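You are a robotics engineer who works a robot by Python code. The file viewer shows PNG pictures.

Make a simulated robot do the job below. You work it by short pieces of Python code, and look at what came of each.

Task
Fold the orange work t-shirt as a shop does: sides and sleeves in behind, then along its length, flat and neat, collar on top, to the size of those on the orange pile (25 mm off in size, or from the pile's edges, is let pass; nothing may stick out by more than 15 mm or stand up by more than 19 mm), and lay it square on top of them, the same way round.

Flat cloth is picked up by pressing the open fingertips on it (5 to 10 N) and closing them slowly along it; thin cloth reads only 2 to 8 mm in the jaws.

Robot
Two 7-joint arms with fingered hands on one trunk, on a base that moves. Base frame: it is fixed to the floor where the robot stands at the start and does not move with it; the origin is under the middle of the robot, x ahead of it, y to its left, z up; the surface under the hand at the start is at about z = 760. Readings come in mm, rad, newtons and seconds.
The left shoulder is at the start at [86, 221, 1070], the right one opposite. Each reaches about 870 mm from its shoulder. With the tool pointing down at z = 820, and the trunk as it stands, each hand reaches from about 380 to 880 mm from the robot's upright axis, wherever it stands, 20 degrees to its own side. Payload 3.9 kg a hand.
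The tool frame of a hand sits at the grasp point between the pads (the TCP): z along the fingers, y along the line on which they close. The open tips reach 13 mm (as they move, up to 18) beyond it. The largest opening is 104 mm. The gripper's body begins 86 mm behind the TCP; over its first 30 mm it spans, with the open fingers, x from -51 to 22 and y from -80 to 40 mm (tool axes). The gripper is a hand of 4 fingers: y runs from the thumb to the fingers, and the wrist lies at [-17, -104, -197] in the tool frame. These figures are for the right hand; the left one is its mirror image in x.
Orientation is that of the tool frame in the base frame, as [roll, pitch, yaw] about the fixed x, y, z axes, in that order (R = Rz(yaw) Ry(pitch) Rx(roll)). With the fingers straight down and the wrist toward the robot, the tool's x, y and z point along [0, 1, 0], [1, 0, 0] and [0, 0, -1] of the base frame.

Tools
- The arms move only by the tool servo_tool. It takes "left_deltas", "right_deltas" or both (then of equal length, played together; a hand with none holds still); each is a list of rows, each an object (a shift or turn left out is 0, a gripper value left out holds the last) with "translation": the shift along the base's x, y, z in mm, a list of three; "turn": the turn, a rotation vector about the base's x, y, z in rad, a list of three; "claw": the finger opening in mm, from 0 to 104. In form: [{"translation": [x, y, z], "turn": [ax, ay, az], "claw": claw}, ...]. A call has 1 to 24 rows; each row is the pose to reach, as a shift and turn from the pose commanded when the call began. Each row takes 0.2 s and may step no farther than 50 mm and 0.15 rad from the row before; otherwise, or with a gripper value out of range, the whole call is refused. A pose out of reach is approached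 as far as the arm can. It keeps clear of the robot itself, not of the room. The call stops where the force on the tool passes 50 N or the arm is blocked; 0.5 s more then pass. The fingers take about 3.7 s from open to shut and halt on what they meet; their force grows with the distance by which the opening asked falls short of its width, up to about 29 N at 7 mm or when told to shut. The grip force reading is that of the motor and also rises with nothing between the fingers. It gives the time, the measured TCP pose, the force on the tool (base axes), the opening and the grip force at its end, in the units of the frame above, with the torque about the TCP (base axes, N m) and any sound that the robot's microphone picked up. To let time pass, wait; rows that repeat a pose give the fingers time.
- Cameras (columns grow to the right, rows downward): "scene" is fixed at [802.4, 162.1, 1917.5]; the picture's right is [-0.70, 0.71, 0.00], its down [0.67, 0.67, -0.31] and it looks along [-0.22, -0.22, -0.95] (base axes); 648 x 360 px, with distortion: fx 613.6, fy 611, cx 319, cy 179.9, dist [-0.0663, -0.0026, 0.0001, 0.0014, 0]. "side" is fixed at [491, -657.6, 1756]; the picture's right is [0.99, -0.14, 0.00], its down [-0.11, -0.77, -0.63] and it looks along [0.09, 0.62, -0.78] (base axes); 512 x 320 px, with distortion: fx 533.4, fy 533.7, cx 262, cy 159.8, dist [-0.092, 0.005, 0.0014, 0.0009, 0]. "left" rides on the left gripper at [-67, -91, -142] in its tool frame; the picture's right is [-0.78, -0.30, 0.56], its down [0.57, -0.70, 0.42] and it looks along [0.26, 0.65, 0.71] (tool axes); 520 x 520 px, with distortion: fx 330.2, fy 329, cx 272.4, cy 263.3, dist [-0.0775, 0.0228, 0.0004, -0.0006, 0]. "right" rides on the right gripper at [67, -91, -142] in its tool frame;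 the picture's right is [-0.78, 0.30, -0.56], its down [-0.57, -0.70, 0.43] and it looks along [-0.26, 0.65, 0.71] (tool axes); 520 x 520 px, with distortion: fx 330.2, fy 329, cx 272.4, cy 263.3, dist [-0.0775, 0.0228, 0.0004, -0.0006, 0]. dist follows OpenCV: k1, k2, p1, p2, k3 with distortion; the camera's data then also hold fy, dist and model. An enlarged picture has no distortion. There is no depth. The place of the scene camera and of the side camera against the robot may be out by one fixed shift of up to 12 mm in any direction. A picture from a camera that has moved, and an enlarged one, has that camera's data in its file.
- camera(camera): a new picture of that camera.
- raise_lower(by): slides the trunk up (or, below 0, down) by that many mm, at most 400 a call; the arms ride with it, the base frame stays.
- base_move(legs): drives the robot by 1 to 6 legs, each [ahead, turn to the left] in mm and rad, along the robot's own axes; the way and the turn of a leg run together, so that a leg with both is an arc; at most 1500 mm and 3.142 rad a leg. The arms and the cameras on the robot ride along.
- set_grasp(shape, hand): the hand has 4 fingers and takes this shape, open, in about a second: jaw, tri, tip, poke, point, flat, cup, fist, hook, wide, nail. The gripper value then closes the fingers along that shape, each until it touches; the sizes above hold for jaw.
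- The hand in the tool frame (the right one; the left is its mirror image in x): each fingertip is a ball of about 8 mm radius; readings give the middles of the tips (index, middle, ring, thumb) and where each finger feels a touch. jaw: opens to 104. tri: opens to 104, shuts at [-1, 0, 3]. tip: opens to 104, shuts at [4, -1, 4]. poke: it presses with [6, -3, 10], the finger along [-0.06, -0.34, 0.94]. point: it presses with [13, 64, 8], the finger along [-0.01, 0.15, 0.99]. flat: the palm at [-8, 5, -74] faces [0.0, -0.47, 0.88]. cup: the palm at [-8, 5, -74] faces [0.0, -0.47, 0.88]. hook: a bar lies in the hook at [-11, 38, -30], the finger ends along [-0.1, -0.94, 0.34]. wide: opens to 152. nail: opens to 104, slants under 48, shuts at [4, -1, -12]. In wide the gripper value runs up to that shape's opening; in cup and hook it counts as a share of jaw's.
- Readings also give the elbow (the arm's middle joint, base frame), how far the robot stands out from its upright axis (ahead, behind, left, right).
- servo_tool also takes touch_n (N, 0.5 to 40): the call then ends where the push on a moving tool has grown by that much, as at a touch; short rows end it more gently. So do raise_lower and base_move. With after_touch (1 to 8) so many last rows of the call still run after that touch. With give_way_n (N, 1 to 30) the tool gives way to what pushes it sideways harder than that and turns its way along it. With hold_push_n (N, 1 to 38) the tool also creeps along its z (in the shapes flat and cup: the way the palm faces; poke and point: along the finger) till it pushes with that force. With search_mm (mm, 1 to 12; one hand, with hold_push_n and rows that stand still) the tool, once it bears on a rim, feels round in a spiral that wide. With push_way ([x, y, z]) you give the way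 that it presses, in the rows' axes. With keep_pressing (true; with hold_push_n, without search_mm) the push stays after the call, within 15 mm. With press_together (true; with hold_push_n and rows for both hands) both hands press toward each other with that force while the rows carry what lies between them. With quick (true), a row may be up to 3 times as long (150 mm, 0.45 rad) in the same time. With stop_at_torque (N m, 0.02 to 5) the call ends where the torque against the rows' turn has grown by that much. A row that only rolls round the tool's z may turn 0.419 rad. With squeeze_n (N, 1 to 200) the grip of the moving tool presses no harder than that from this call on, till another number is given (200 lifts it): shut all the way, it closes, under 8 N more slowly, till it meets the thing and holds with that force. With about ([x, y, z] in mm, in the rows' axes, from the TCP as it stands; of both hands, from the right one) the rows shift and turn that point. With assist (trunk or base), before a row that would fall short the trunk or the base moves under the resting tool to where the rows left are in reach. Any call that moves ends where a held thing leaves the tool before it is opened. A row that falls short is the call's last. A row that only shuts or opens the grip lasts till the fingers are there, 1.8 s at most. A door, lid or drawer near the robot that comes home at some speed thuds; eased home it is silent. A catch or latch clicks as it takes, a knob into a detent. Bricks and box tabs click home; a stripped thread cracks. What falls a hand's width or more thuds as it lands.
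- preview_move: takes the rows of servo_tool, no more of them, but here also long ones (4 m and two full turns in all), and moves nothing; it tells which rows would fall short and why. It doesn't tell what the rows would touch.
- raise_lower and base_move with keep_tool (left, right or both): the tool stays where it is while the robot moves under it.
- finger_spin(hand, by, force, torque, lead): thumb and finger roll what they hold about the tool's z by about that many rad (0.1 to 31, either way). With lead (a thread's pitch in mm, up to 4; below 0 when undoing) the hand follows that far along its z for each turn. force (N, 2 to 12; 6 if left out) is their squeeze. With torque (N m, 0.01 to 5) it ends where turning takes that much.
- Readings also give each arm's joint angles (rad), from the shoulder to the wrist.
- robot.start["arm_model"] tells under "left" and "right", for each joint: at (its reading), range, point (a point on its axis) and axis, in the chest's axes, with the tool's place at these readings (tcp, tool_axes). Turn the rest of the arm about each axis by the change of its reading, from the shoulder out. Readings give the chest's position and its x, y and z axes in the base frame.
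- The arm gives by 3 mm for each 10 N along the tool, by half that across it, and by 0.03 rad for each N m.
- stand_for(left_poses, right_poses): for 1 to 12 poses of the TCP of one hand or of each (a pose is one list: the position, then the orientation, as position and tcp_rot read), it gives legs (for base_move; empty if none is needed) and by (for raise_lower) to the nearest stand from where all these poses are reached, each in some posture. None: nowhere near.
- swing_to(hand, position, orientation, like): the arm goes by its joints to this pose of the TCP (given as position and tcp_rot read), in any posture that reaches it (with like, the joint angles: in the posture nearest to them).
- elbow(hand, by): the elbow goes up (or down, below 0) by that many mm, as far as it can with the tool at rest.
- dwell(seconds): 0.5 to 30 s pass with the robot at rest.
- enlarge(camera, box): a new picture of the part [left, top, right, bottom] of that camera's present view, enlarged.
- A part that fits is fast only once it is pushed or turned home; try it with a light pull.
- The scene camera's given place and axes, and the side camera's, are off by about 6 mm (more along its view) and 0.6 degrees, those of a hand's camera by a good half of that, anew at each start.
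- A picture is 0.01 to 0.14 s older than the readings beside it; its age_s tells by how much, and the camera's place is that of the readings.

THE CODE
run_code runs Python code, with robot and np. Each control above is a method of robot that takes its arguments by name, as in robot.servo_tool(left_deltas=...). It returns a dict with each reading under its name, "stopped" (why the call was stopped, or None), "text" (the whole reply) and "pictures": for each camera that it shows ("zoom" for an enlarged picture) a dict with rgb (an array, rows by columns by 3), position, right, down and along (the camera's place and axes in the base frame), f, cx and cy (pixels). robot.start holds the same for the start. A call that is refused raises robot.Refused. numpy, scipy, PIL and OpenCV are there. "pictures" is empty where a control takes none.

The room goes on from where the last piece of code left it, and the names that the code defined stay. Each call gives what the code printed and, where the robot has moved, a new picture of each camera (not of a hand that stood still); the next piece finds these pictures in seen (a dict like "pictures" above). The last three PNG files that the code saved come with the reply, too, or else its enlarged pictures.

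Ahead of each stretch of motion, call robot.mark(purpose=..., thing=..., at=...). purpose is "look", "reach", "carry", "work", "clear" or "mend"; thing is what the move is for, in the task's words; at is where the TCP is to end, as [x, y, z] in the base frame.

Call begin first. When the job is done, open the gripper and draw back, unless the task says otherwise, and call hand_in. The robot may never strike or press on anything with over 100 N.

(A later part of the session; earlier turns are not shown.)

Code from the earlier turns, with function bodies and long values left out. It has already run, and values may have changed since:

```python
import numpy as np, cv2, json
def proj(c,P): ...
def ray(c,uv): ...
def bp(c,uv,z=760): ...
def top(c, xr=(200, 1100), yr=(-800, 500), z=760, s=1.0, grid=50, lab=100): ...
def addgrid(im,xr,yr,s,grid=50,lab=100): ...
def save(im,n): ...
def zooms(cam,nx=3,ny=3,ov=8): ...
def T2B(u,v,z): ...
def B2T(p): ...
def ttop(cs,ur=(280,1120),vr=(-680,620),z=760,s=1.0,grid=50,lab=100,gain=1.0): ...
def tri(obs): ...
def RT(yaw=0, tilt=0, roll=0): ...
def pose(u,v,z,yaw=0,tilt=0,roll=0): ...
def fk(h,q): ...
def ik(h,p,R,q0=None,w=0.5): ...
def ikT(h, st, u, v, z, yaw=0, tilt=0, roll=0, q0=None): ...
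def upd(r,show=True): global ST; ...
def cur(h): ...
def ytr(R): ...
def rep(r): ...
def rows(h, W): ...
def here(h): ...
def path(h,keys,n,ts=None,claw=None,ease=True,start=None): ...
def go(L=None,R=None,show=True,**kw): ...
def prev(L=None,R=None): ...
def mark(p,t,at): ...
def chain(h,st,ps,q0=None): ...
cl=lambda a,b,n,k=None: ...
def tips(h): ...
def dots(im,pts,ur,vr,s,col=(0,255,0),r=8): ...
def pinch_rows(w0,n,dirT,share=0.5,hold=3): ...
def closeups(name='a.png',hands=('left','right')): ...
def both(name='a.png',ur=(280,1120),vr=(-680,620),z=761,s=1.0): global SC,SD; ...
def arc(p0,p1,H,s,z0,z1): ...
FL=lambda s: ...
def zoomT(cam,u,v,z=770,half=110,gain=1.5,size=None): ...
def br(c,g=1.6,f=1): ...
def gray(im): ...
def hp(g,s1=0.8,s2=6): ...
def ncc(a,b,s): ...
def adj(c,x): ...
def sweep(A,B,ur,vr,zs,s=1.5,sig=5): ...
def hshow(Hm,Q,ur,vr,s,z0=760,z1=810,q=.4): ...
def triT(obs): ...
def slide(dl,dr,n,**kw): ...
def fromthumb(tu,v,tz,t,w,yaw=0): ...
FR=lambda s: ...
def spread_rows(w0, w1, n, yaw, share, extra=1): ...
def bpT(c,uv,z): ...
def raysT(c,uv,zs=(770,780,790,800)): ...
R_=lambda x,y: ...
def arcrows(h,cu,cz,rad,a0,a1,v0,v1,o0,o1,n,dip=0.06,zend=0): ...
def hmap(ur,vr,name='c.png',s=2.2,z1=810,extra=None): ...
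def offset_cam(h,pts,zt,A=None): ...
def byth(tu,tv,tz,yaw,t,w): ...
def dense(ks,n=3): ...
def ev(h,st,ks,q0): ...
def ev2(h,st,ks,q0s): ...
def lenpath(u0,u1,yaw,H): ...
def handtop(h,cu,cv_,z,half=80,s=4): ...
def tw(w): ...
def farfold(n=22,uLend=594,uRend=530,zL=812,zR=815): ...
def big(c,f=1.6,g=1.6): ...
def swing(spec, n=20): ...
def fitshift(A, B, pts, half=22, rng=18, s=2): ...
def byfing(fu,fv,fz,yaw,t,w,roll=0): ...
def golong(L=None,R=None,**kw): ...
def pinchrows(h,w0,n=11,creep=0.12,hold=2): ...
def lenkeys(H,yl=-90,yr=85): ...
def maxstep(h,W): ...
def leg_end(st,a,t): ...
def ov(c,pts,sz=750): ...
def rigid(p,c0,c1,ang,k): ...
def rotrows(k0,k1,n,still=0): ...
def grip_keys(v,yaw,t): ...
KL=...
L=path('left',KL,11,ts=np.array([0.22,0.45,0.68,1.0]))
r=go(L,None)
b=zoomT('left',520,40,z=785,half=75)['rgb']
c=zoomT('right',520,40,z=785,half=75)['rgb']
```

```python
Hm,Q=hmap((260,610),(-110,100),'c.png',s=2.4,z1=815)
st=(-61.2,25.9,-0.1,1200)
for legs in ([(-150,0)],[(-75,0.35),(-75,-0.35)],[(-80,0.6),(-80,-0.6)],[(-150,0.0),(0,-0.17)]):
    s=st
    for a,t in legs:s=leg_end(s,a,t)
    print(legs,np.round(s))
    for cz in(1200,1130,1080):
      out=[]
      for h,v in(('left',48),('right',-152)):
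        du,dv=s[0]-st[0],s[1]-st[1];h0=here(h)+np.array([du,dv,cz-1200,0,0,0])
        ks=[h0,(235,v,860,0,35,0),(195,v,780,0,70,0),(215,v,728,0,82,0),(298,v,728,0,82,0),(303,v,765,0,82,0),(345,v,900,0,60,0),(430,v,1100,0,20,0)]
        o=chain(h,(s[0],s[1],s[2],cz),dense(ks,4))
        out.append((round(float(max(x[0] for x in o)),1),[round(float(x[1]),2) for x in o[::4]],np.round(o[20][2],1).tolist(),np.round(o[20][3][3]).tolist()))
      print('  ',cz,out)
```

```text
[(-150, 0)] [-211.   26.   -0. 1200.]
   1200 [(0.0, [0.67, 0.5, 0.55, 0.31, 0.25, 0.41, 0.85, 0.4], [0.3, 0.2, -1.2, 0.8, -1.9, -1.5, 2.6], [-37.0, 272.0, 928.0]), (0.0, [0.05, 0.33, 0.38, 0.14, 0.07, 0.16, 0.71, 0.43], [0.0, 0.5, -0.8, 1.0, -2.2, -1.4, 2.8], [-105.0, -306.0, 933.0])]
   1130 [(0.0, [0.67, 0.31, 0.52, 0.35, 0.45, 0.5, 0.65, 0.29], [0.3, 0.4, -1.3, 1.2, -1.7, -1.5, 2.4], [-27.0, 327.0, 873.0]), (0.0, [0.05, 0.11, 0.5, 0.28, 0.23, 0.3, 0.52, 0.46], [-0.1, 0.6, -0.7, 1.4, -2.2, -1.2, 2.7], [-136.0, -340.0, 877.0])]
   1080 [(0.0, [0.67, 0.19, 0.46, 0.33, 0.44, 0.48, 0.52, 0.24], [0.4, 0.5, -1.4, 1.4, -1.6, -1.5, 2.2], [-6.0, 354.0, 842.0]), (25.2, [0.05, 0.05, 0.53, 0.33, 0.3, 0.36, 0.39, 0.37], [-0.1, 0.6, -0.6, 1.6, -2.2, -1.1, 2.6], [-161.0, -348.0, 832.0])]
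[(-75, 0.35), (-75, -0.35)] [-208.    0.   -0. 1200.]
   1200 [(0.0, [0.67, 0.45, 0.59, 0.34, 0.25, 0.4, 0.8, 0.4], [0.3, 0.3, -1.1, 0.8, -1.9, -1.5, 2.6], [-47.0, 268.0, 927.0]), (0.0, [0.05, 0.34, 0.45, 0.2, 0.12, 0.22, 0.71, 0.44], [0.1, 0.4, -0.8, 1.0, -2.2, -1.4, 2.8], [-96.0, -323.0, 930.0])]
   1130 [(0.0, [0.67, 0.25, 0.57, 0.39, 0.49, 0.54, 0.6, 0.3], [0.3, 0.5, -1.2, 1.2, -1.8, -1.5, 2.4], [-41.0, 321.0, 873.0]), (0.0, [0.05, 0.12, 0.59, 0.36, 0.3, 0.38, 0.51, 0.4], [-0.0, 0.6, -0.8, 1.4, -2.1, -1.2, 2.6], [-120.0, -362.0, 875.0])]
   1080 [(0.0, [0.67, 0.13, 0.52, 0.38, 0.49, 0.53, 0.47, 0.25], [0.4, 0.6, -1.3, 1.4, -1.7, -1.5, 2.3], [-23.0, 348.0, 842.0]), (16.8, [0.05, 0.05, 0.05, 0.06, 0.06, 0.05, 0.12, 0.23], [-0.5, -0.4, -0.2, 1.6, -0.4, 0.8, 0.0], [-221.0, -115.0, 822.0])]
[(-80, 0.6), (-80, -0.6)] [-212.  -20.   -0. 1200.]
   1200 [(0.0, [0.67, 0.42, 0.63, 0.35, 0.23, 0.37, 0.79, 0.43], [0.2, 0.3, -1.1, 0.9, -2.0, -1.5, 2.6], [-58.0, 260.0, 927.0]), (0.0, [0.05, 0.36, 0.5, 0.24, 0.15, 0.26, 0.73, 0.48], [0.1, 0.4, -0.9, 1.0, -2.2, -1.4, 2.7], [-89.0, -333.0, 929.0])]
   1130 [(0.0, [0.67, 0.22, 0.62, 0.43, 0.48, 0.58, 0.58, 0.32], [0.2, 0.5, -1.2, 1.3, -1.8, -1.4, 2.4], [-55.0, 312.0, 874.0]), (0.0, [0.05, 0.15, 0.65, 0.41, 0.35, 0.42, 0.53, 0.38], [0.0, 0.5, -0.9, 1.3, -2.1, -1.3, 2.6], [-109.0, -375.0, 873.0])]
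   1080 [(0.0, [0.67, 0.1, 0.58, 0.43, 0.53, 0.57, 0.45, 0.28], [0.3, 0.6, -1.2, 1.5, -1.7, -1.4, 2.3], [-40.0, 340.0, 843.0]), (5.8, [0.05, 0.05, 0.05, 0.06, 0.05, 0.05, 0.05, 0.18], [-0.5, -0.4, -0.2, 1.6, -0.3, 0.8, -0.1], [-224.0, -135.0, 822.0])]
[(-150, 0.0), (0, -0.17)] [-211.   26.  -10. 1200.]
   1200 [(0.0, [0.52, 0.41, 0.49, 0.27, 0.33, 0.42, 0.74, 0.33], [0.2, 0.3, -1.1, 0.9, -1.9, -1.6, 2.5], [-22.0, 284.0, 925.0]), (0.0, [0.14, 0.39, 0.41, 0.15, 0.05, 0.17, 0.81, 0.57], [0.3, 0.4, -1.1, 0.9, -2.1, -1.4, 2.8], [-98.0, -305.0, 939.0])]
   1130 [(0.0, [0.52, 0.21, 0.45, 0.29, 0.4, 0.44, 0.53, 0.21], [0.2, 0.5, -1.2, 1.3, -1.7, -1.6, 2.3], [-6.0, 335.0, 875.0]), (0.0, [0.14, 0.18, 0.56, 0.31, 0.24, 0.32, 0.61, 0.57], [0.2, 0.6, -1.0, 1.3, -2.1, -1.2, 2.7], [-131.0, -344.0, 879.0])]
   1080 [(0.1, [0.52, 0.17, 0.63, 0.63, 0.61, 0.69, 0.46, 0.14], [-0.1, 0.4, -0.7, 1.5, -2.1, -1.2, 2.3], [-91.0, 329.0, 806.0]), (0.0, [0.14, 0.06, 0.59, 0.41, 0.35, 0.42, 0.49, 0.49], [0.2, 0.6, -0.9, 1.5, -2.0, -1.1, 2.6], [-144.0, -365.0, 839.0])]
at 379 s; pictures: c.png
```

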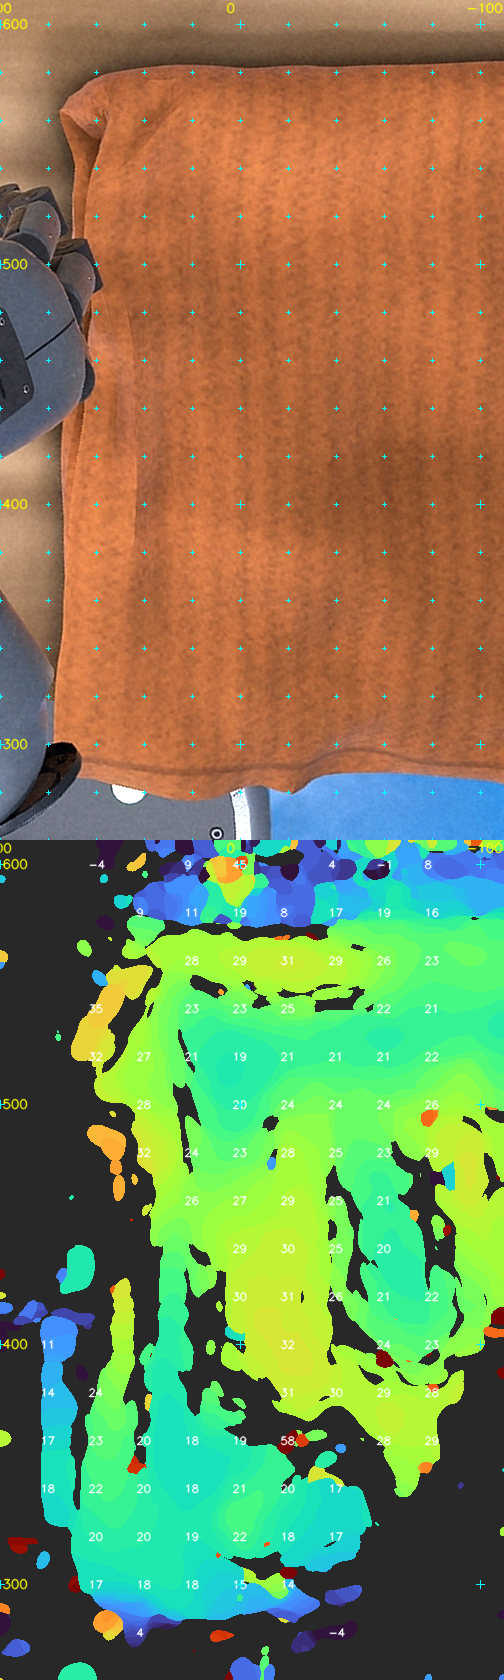

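```python
mark('reach','shoulders of the folded orange t-shirt',(205,48,735))
r=upd(robot.base_move(legs=[[-150,0]]))
KL=[(265,105,865,-30,18,0),(205,55,830,-5,55,0),(200,48,800,0,82,0)]
KR=[(205,-160,860,0,35,0),(198,-154,825,0,62,0),(200,-152,800,0,82,0)]
L=path('left',KL,21,claw=list(np.minimum(np.linspace(80,130,21),97)));R=path('right',KR,21,claw=97)
print(maxstep('left',L),maxstep('right',R))
r=prev(L,R)
```

```text
t 380.7 stopped: None
  left T [339.8 158.8 859.5] ytr [-70.1 -12.1   0.1] F [-0.3  0.4 -0.4] w 76.7 g 0.2 q [ 0.98  1.04 -1.18  1.84  1.44 -0.98 -0.28]
  right T [ 220.1 -165.7  885.9] ytr [-0.  12.   0.1] F [-0.4 -0.3  0.2] w 95.4 g 0.1 q [-0.22  0.93 -0.6   2.48 -0.15 -1.16  1.06]
  base [-209.1   25.6] 0.1 chest z 1200.3
(np.float64(15.73473891289418), 0.1222352044649278) (np.float64(5.784748943925665), 0.07320408695413698)
every row is in reach
left fingertips at the last pose, as now bent (base frame): [[214.0, -21.0, 845.0], [220.0, 1.0, 845.0], [222.0, 24.0, 846.0], [203.0, -6.0, 751.0]]
right fingertips at the last pose, as now bent (base frame): [[168.0, -190.0, 853.0], [163.0, -213.0, 854.0], [154.0, -234.0, 855.0], [148.0, -197.0, 744.0]]
at 381 s; pictures: scene, right, left, side
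```

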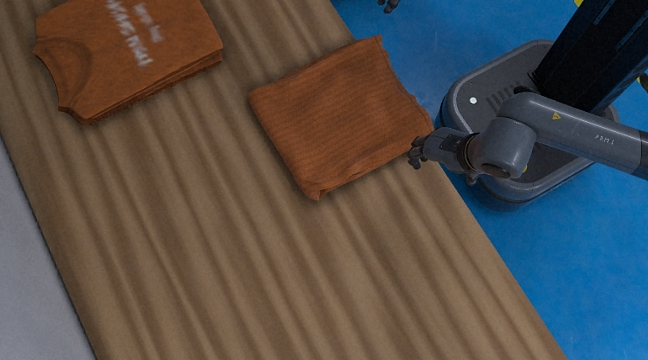

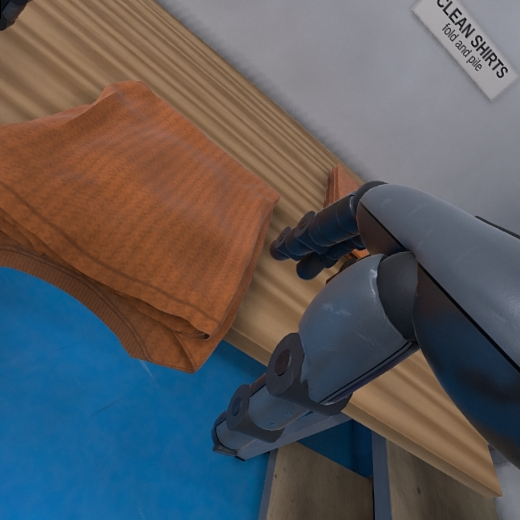

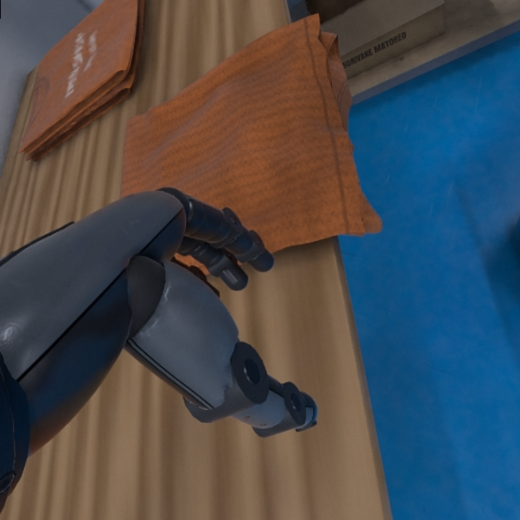

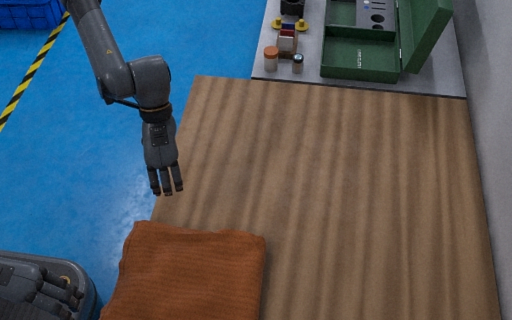

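```python
CR1=zoomT('right',290,-120,z=730,half=110);CL1=zoomT('left',290,20,z=730,half=110)
r=go(L,R,show=False)
r=upd(robot.raise_lower(by=-65))
CR2=zoomT('right',290,-140,z=730,half=90);CL2=zoomT('left',290,30,z=730,half=90)
save(np.clip(np.vstack([np.hstack([CL1['rgb'],CR1['rgb']]),np.hstack([CL2['rgb'],CR2['rgb']])])*1.6,0,255).astype(np.uint8),'a.png')
print(tips('left'),tips('right'))
```

```text
t 386.7 stopped: None
  left T [200.6  47.7 734.4] ytr [-1.  81.9  0.8] F [ 0.7 -1.1  0.1] w 94.7 g 0.1 q [-0.06  0.31 -1.02  1.22 -2.21 -1.45  2.43]
  right T [ 201.1 -152.   734.8] ytr [ 0. 82.  0.] F [-0.3 -0.1  0.6] w 96.8 g 0.0 q [-0.27  0.59 -0.72  1.4  -2.31 -1.35  2.73]
  base [-209.1   25.6] 0.1 chest z 1135.5
[[211.97294389  36.08833224 788.91687595]
 [212.06238259  58.2877295  789.15928499]
 [210.09039034  81.79203154 789.79884128]
 [194.8011978   47.85934704 677.14870362]] [[ 212.58808943 -139.50931727  789.13683772]
 [ 213.37026026 -163.30913097  789.63390563]
 [ 209.35880603 -185.71009054  789.79279304]
 [ 195.79087227 -151.91333298  678.59868191]]
at 387 s; pictures: scene, right, left, side, a.png
```

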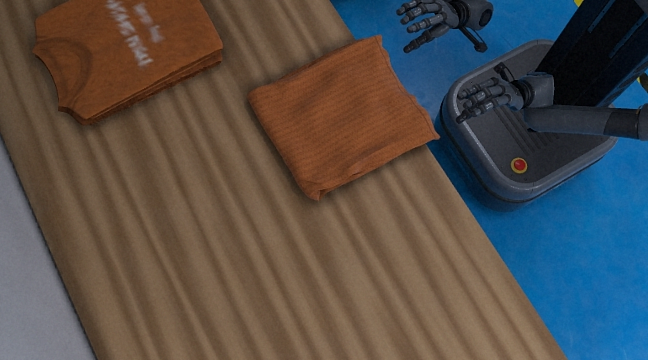

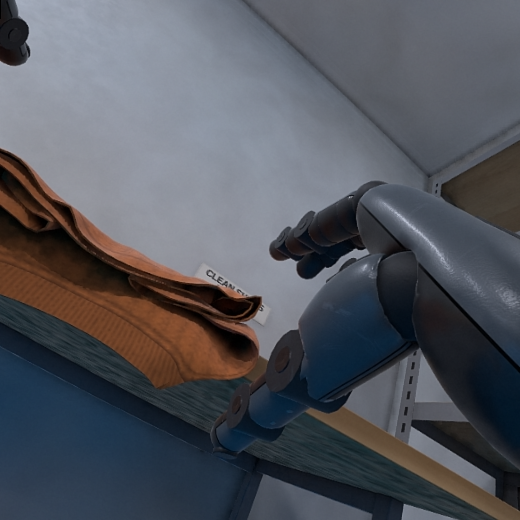

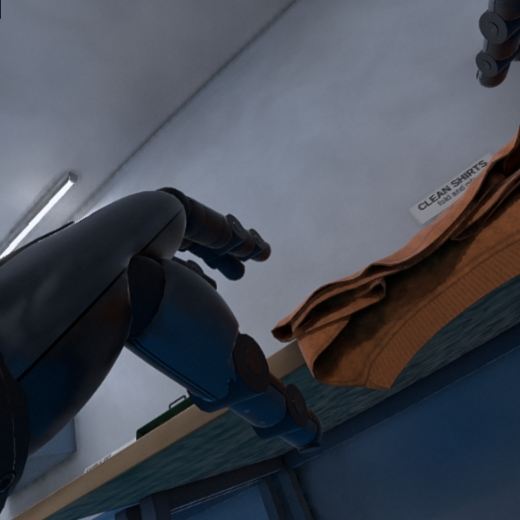

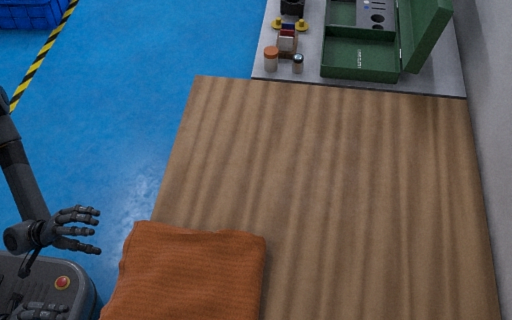

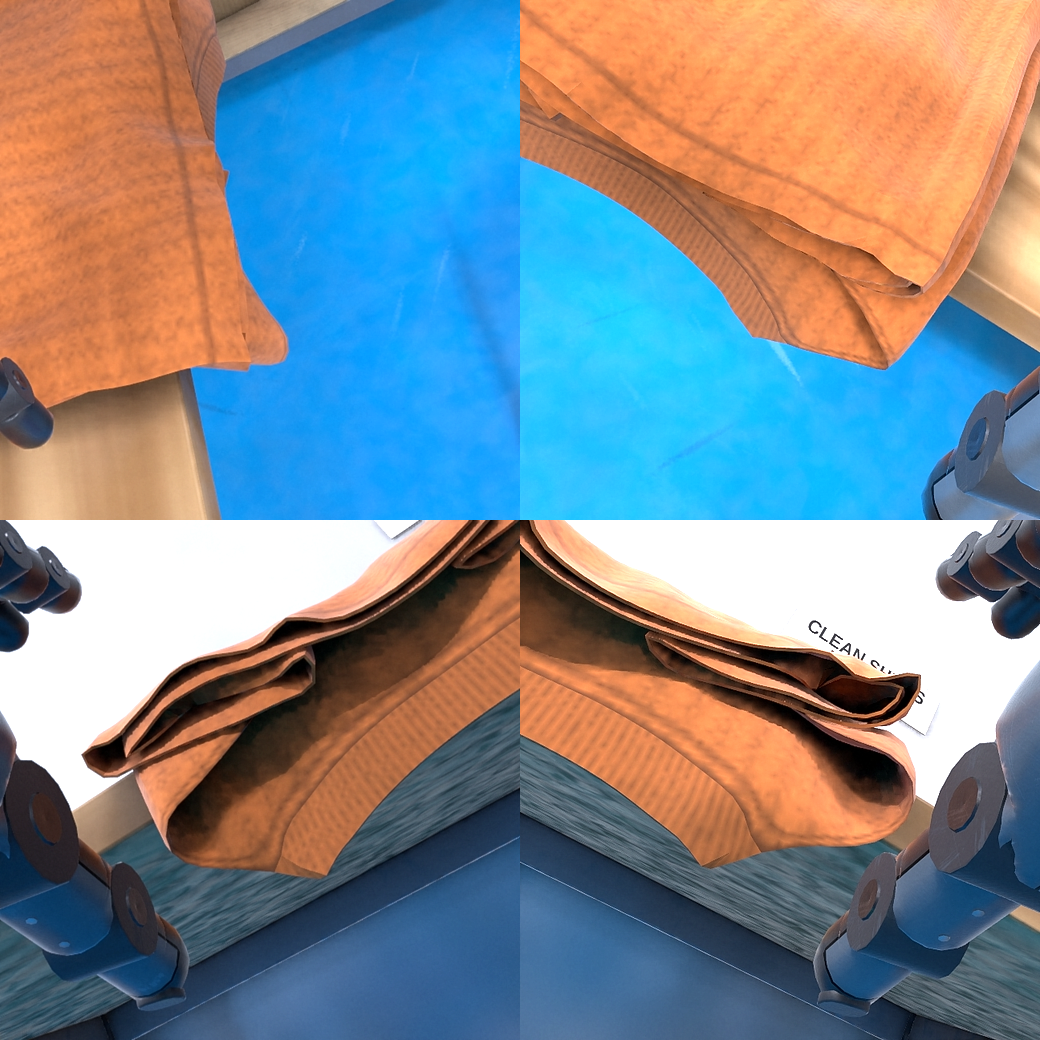

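```python
print('R tip',triT([(CR1,(233,337)),(CR2,(180,343))]))
print('R hem',triT([(CR1,(400,288)),(CR2,(398,155))]))
print('R sh',triT([(CR1,(367,368)),(CR2,(368,316))]))
print('L hem',triT([(CL1,(249,365)),(CL2,(85,237))]))
print('L sh',triT([(CL1,(287,350)),(CL2,(178,338))]))
# table edge: lines at candidate u drawn in the pictures
def drawl(c,pts,col,im):
    P=np.array([proj(c,T2B(*p)) for p in pts]);cv2.polylines(im,[P.round().astype(np.int32)],False,col,1,cv2.LINE_AA)
ims=[]
for c,vs,z in((CL1,np.linspace(0,200,20),762),(CR1,np.linspace(-300,-100,20),757),(CL2,np.linspace(0,200,20),762),(CR2,np.linspace(-300,-100,20),757)):
    im=np.clip(c['rgb']*1.5,0,255).astype(np.uint8).copy()
    for u,col in((310,(0,255,255)),(320,(255,0,255))):
        drawl(c,[(u,v,z) for v in vs],col,im)
    drawl(c,[(315,v,z-25) for v in vs],(0,255,0),im)
    ims.append(im)
save(np.vstack([np.hstack(ims[:2]),np.hstack(ims[2:])]),'a.png')
both('b.png',ur=(150,450),vr=(-260,150),z=765,s=2.4)
save(ttop(SC,(150,450),(-260,150),765,2.4,grid=20,gain=1.5),'c.png')
```

```text
R tip (array([ 271.3, -127.1,  688.6]), [array([-2.7, -2.2]), array([4.8, 2.5])])
R hem (array([ 271.2, -163.5,  783.9]), [array([-2.5, -2.7]), array([3.3, 1.5])])
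R sh (array([ 270.4, -180.6,  724.6]), [array([-3.8, -4.5]), array([6.9, 2.9])])
L hem (array([293.3,  86.9, 774.3]), [array([4.3, 7.3]), array([ 4.5, -5.6])])
L sh (array([284.1,  63.1, 718.5]), [array([ 6.3, 10. ]), array([  8.8, -11.4])])
at 387 s; pictures: a.png, b.png, c.png
```

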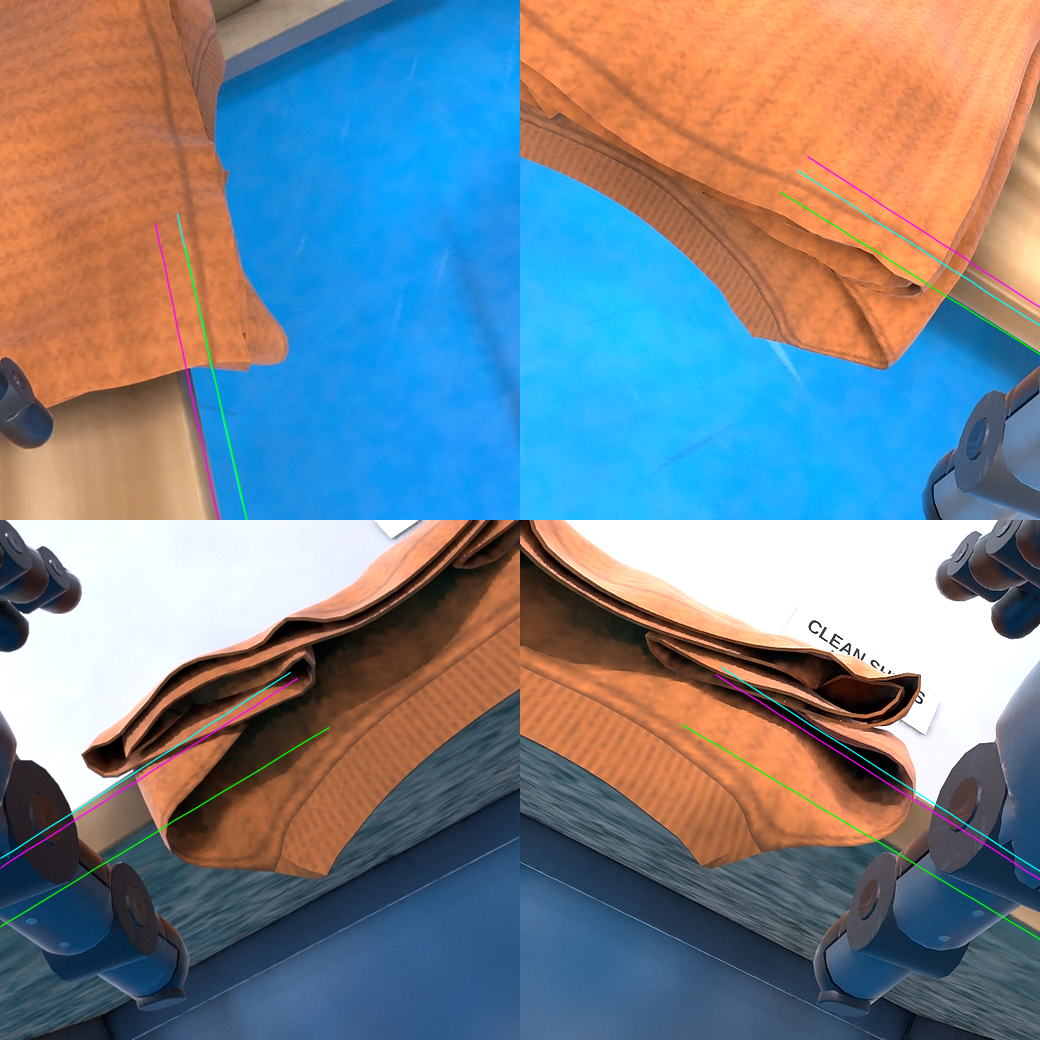

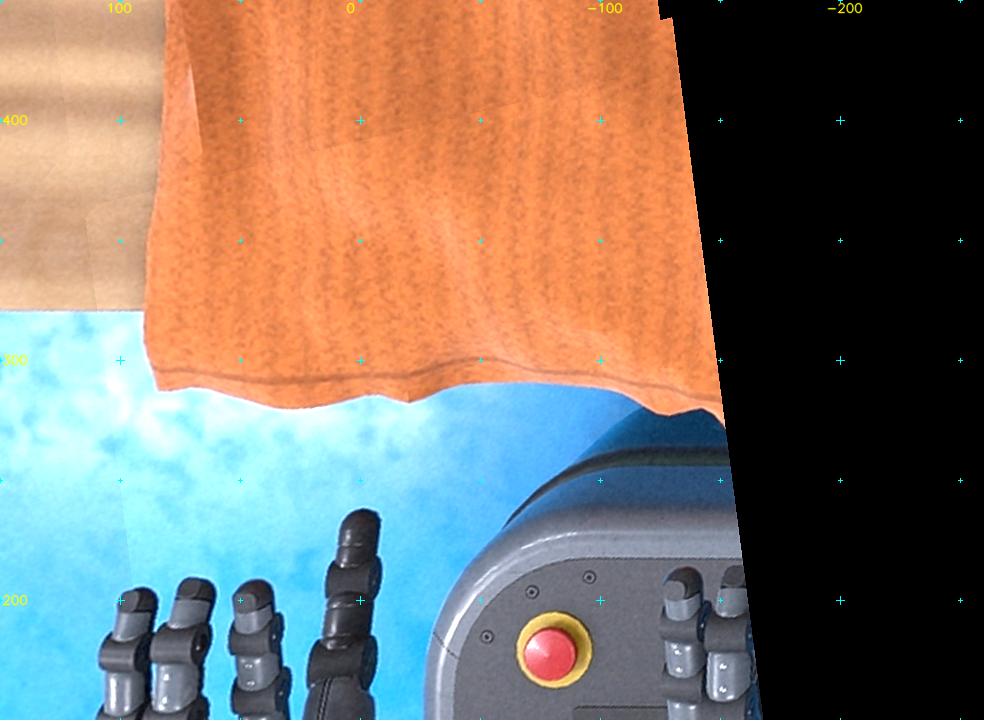

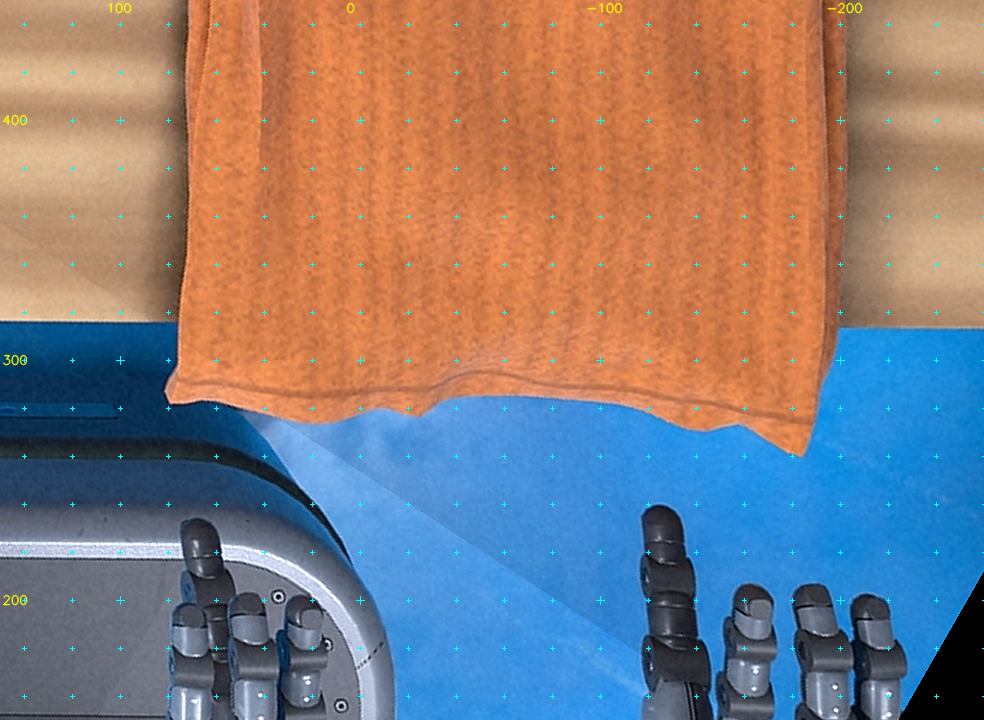

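```python
mark('reach','shoulders of the folded orange t-shirt',(306,44,752))
KL=[(245,45,741,0,87,0),(284,44,742,0,87,0),(305,44,751,0,87,0)]
KR=[(238,-144,740,0,87,0),(279,-143,741,0,87,0),(301,-143,751,0,87,0)]
ts=np.array([0.4,0.75,1.0])
L=path('left',KL,11,ts=ts);R=path('right',KR,11,ts=ts)
r=prev(L,R)
if 'every row is in reach' in r['text']:
    r=go(L,R)
    print(tips('left'),tips('right'))
    closeups('c.png')
    SC=zooms('scene');save(ttop(SC,(180,450),(-260,150),775,2.4,grid=20,gain=1.5),'a.png')
```

```text
every row is in reach
left fingertips at the last pose, as now bent (base frame): [[310.0, -52.0, 807.0], [316.0, -29.0, 807.0], [319.0, -6.0, 807.0], [306.0, -38.0, 694.0]]
right fingertips at the last pose, as now bent (base frame): [[263.0, -207.0, 805.0], [257.0, -229.0, 806.0], [248.0, -250.0, 806.0], [252.0, -216.0, 694.0]]
t 389.4 stopped: None
  left T [305.2  44.1 751. ] ytr [ 2.2 87.  -2.2] F [ 0.8 -1.5  0.1] w 94.7 g 0.0 q [ 0.18  0.21 -0.94  0.96 -2.18 -1.44  2.54]
  right T [ 301.  -142.9  750.7] ytr [ 0.  87.1  0. ] F [-0.1  0.1  1. ] w 96.8 g 0.1 q [-0.01  0.49 -0.69  1.18 -2.3  -1.33  2.78]
  base [-209.1   25.6] 0.1 chest z 1135.6
   left joints allow a turn about the tool's z of [2.443, -0.524]
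   right joints allow a turn about the tool's z of [0.349, -2.618]
[[311.68077014  32.70422039 806.35929743]
 [311.68589917  54.9045773  806.5146246 ]
 [309.59879622  78.40485039 806.87679305]
 [304.47829218  43.97671994 693.45843355]] [[ 307.55915691 -130.44242314  805.83950551]
 [ 308.29407384 -154.24224814  806.40362173]
 [ 304.28439537 -176.64320729  806.20485606]
 [ 300.65334601 -142.84407432  694.24560413]]
at 390 s; pictures: scene, right, left, side, c.png, a.png
```

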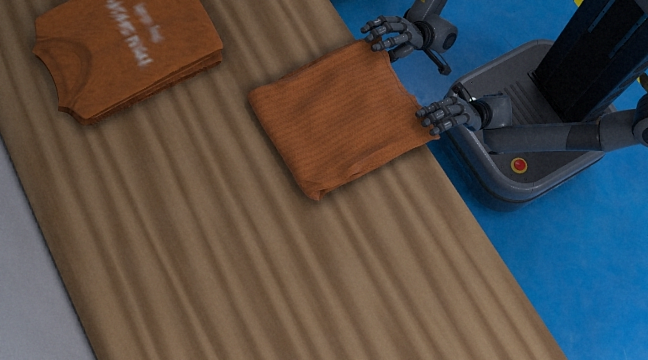

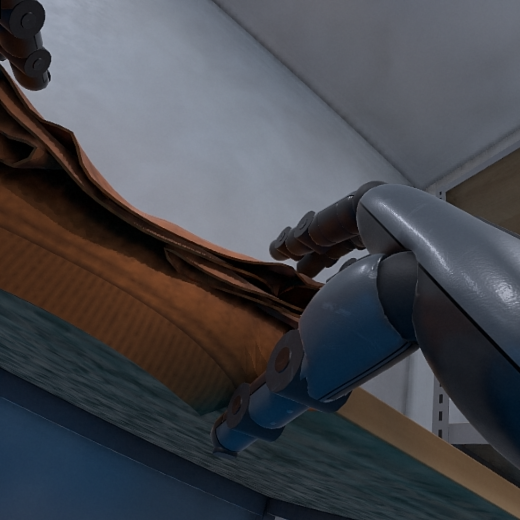

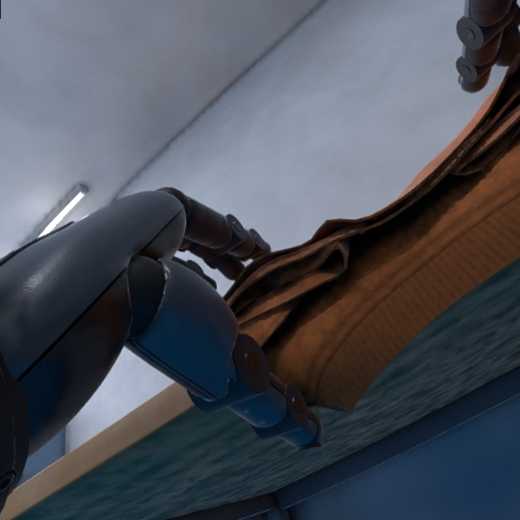

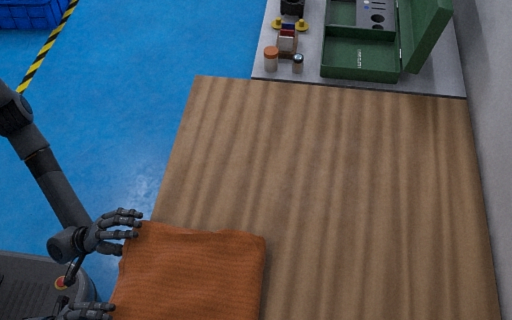

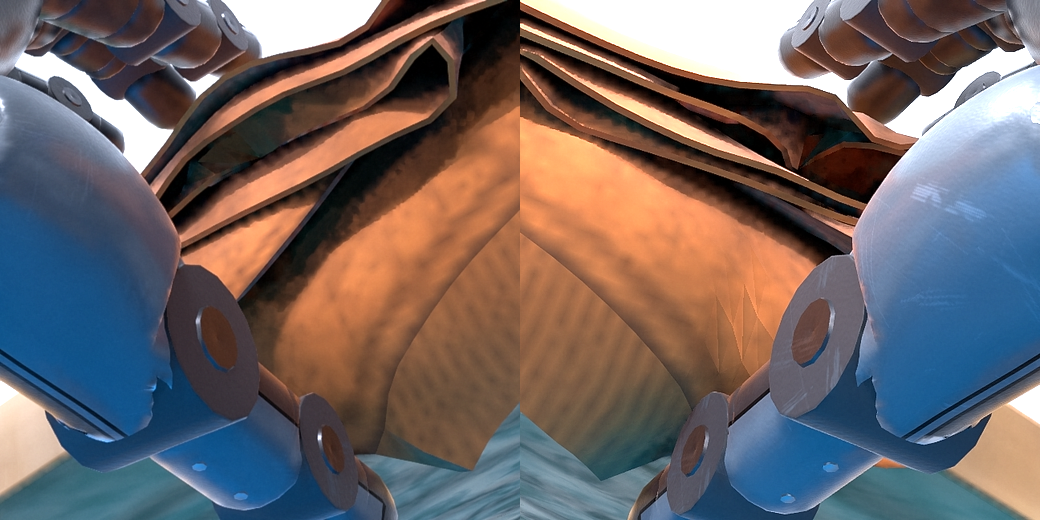

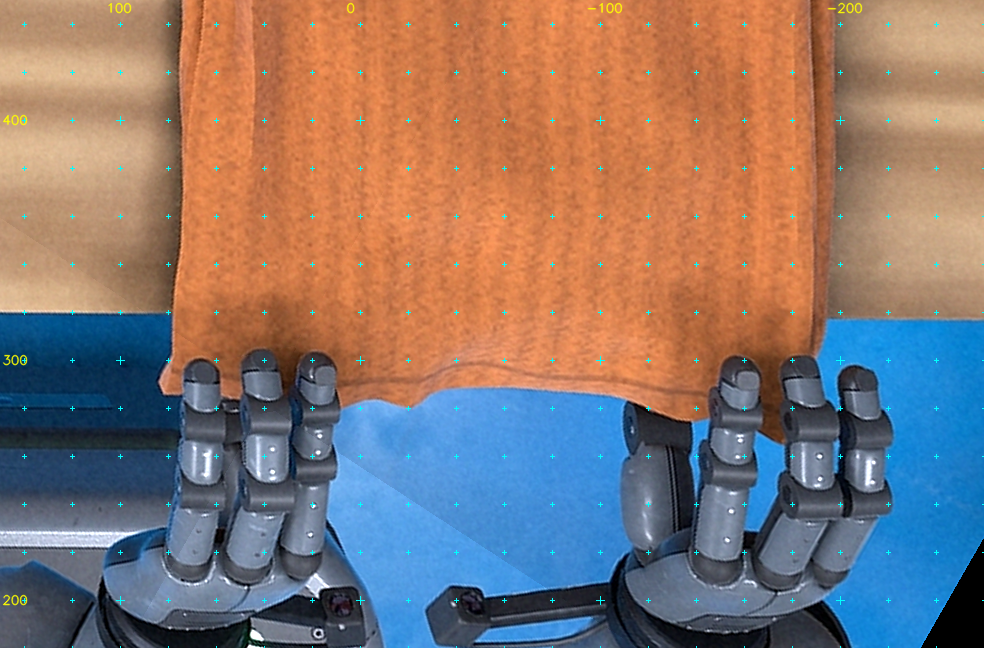

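```python
mark('reach','shoulders of the folded orange t-shirt',(306,44,770))
n=14;L=[];R=[]
for i in range(1,n+1):
    k=i/n;w=95+(34-95)*k;du=-11*np.sin(np.pi*k)
    L.append((305.5+du,44,751+20*k,0,87,0,w));R.append((301.5+du,-143,751+17*k,0,87,0,w))
r=go(L,R)
print(tips('left'),tips('right'))
closeups('c.png')
SC=zooms('scene');save(ttop(SC,(180,450),(-260,150),775,2.4,grid=20,gain=1.5),'a.png')
```

```text
t 392.9 stopped: None
  left T [305.6  44.  771.8] ytr [ 2.3 87.1 -2.3] F [ 0.7 -1.8  0.6] w 22.0 g 6.7 q [ 0.17  0.25 -0.94  1.08 -2.16 -1.4   2.48]
  right T [ 299.9 -142.3  767.7] ytr [ 1.  86.8 -1. ] F [-3.1 -0.2 -0.4] w 55.1 g 0.0 q [-0.04  0.51 -0.67  1.28 -2.29 -1.28  2.75]
  base [-209.1   25.6] -0.1 chest z 1135.0
   right_touch [None, None, None, [2.9, -35.2, 13.2]]
   left joints allow a turn about the tool's z of [2.443, -0.698]
   right joints allow a turn about the tool's z of [0.524, -2.618]
[[309.36677532  35.6389876  788.54994404]
 [308.81804626  55.24107523 789.63946543]
 [307.06011126  75.63858818 788.58536381]
 [304.55525467  42.48984613 764.54733988]] [[ 306.784273   -129.75663535  822.78653372]
 [ 304.54931478 -153.38808145  791.88718556]
 [ 301.30438904 -173.98786332  792.89189634]
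 [ 301.263009   -142.24367439  737.07393547]]
at 394 s; pictures: scene, right, left, side, c.png, a.png
```

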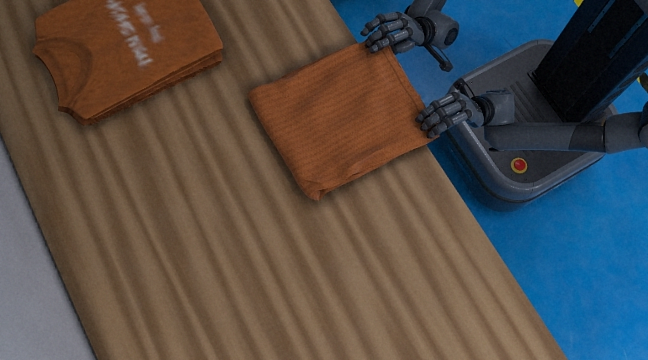

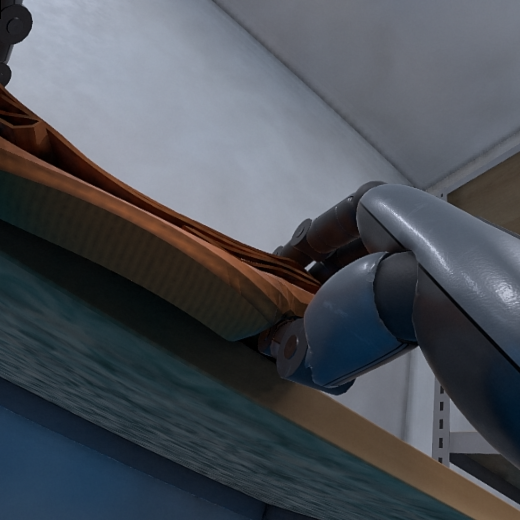

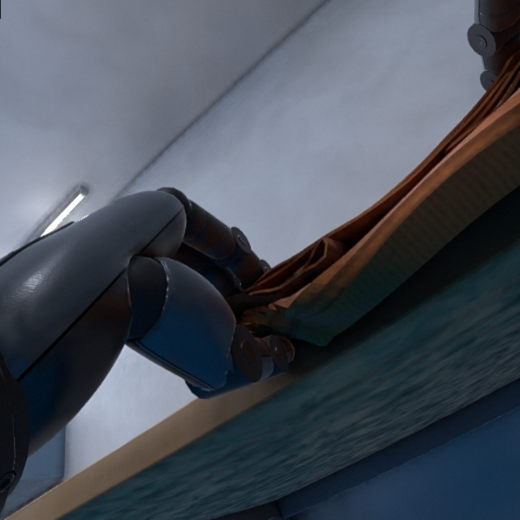

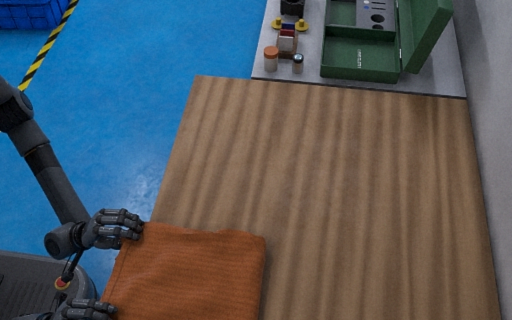

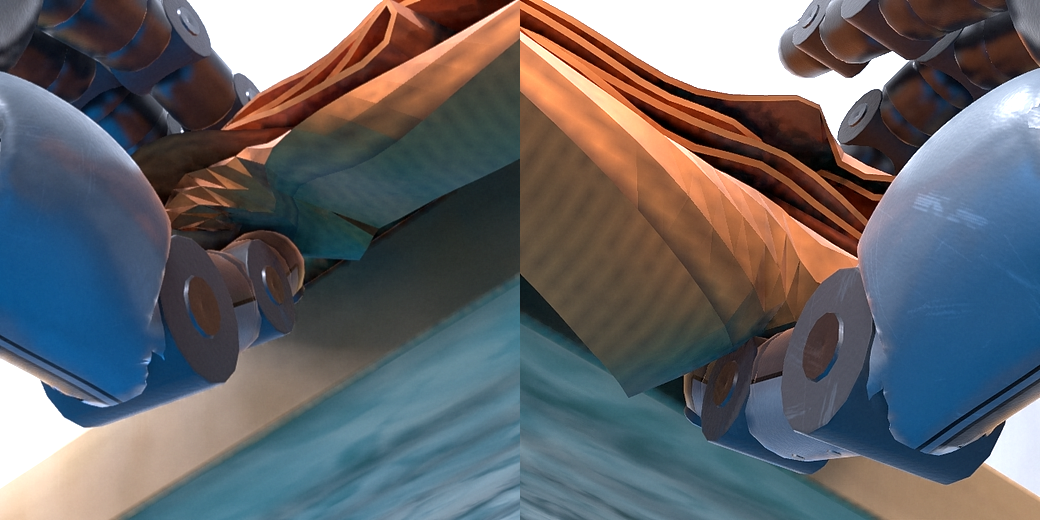

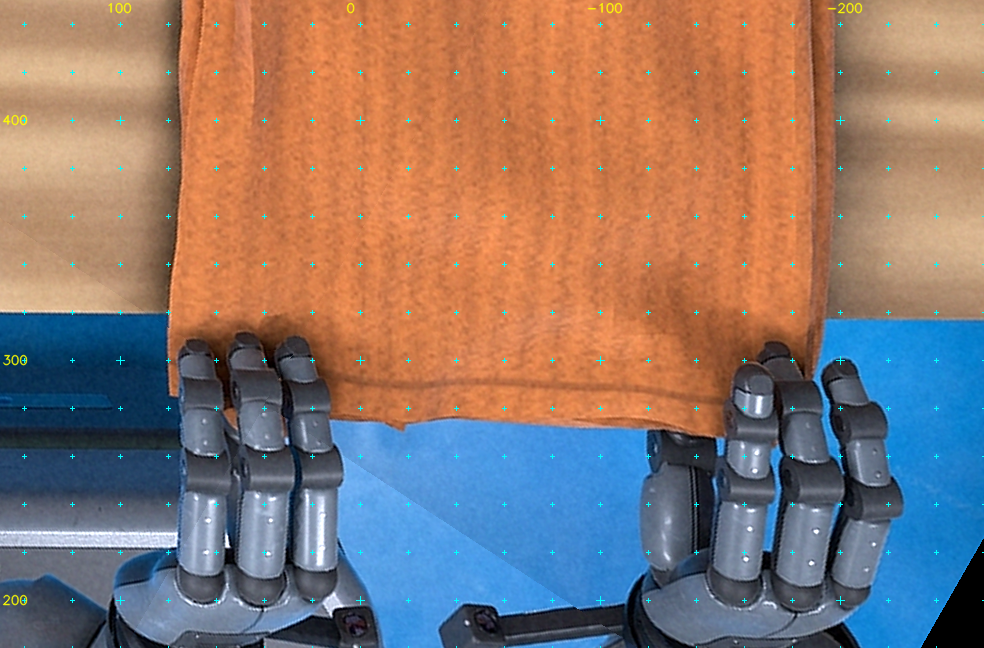

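```python
mark('mend','curled shoulder edge of the folded orange t-shirt',(265,44,793))
L=[];R=[];n=11
for i in range(1,n+1):
    k=i/n;e=k*k*(3-2*k);ko=min(1,i/4)
    wl=24+(56-24)*ko
    L.append((305.5-41*np.clip((k-0.15)/0.85,0,1),44,772+(793.5-772)*ko,0,87,0,wl))
    R.append((299.9-41*(0.5*k+0.5*e),-143,767.7+(787.5-767.7)*min(1,max(0,(i-1)/7)),0,87,0,56))
r=go(L,R)
print(tips('left'),tips('right'))
closeups('c.png')
SC=zooms('scene');save(ttop(SC,(180,450),(-260,150),765,2.4,grid=20,gain=1.5),'a.png')
```

```text
t 396.4 stopped: None
  left T [264.6  44.5 792.7] ytr [ 2.4 87.1 -2.3] F [ 1.1 -1.5  0.1] w 54.0 g 0.1 q [ 0.06  0.32 -0.96  1.28 -2.18 -1.37  2.4 ]
  right T [ 260.4 -143.8  787.6] ytr [ 1.1 86.9 -1.1] F [-0.1 -0.   0.7] w 55.4 g 0.1 q [-0.16  0.59 -0.68  1.45 -2.27 -1.28  2.69]
  base [-209.1   25.6] 0.1 chest z 1134.7
   left joints allow a turn about the tool's z of [2.269, -0.873]
   right joints allow a turn about the tool's z of [0.698, -2.618]
[[271.08194267  34.89038135 826.94000547]
 [270.43590401  55.78900565 826.92831499]
 [266.5408501   78.18268467 828.07796478]
 [264.78459793  45.03413688 755.84487432]] [[ 266.84816543 -133.94874667  822.28956475]
 [ 266.71720046 -154.44810477  823.11972484]
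 [ 262.48820524 -176.05241855  824.07325799]
 [ 261.75599209 -143.82698789  750.37030362]]
at 396 s; pictures: scene, right, left, side, c.png, a.png
```

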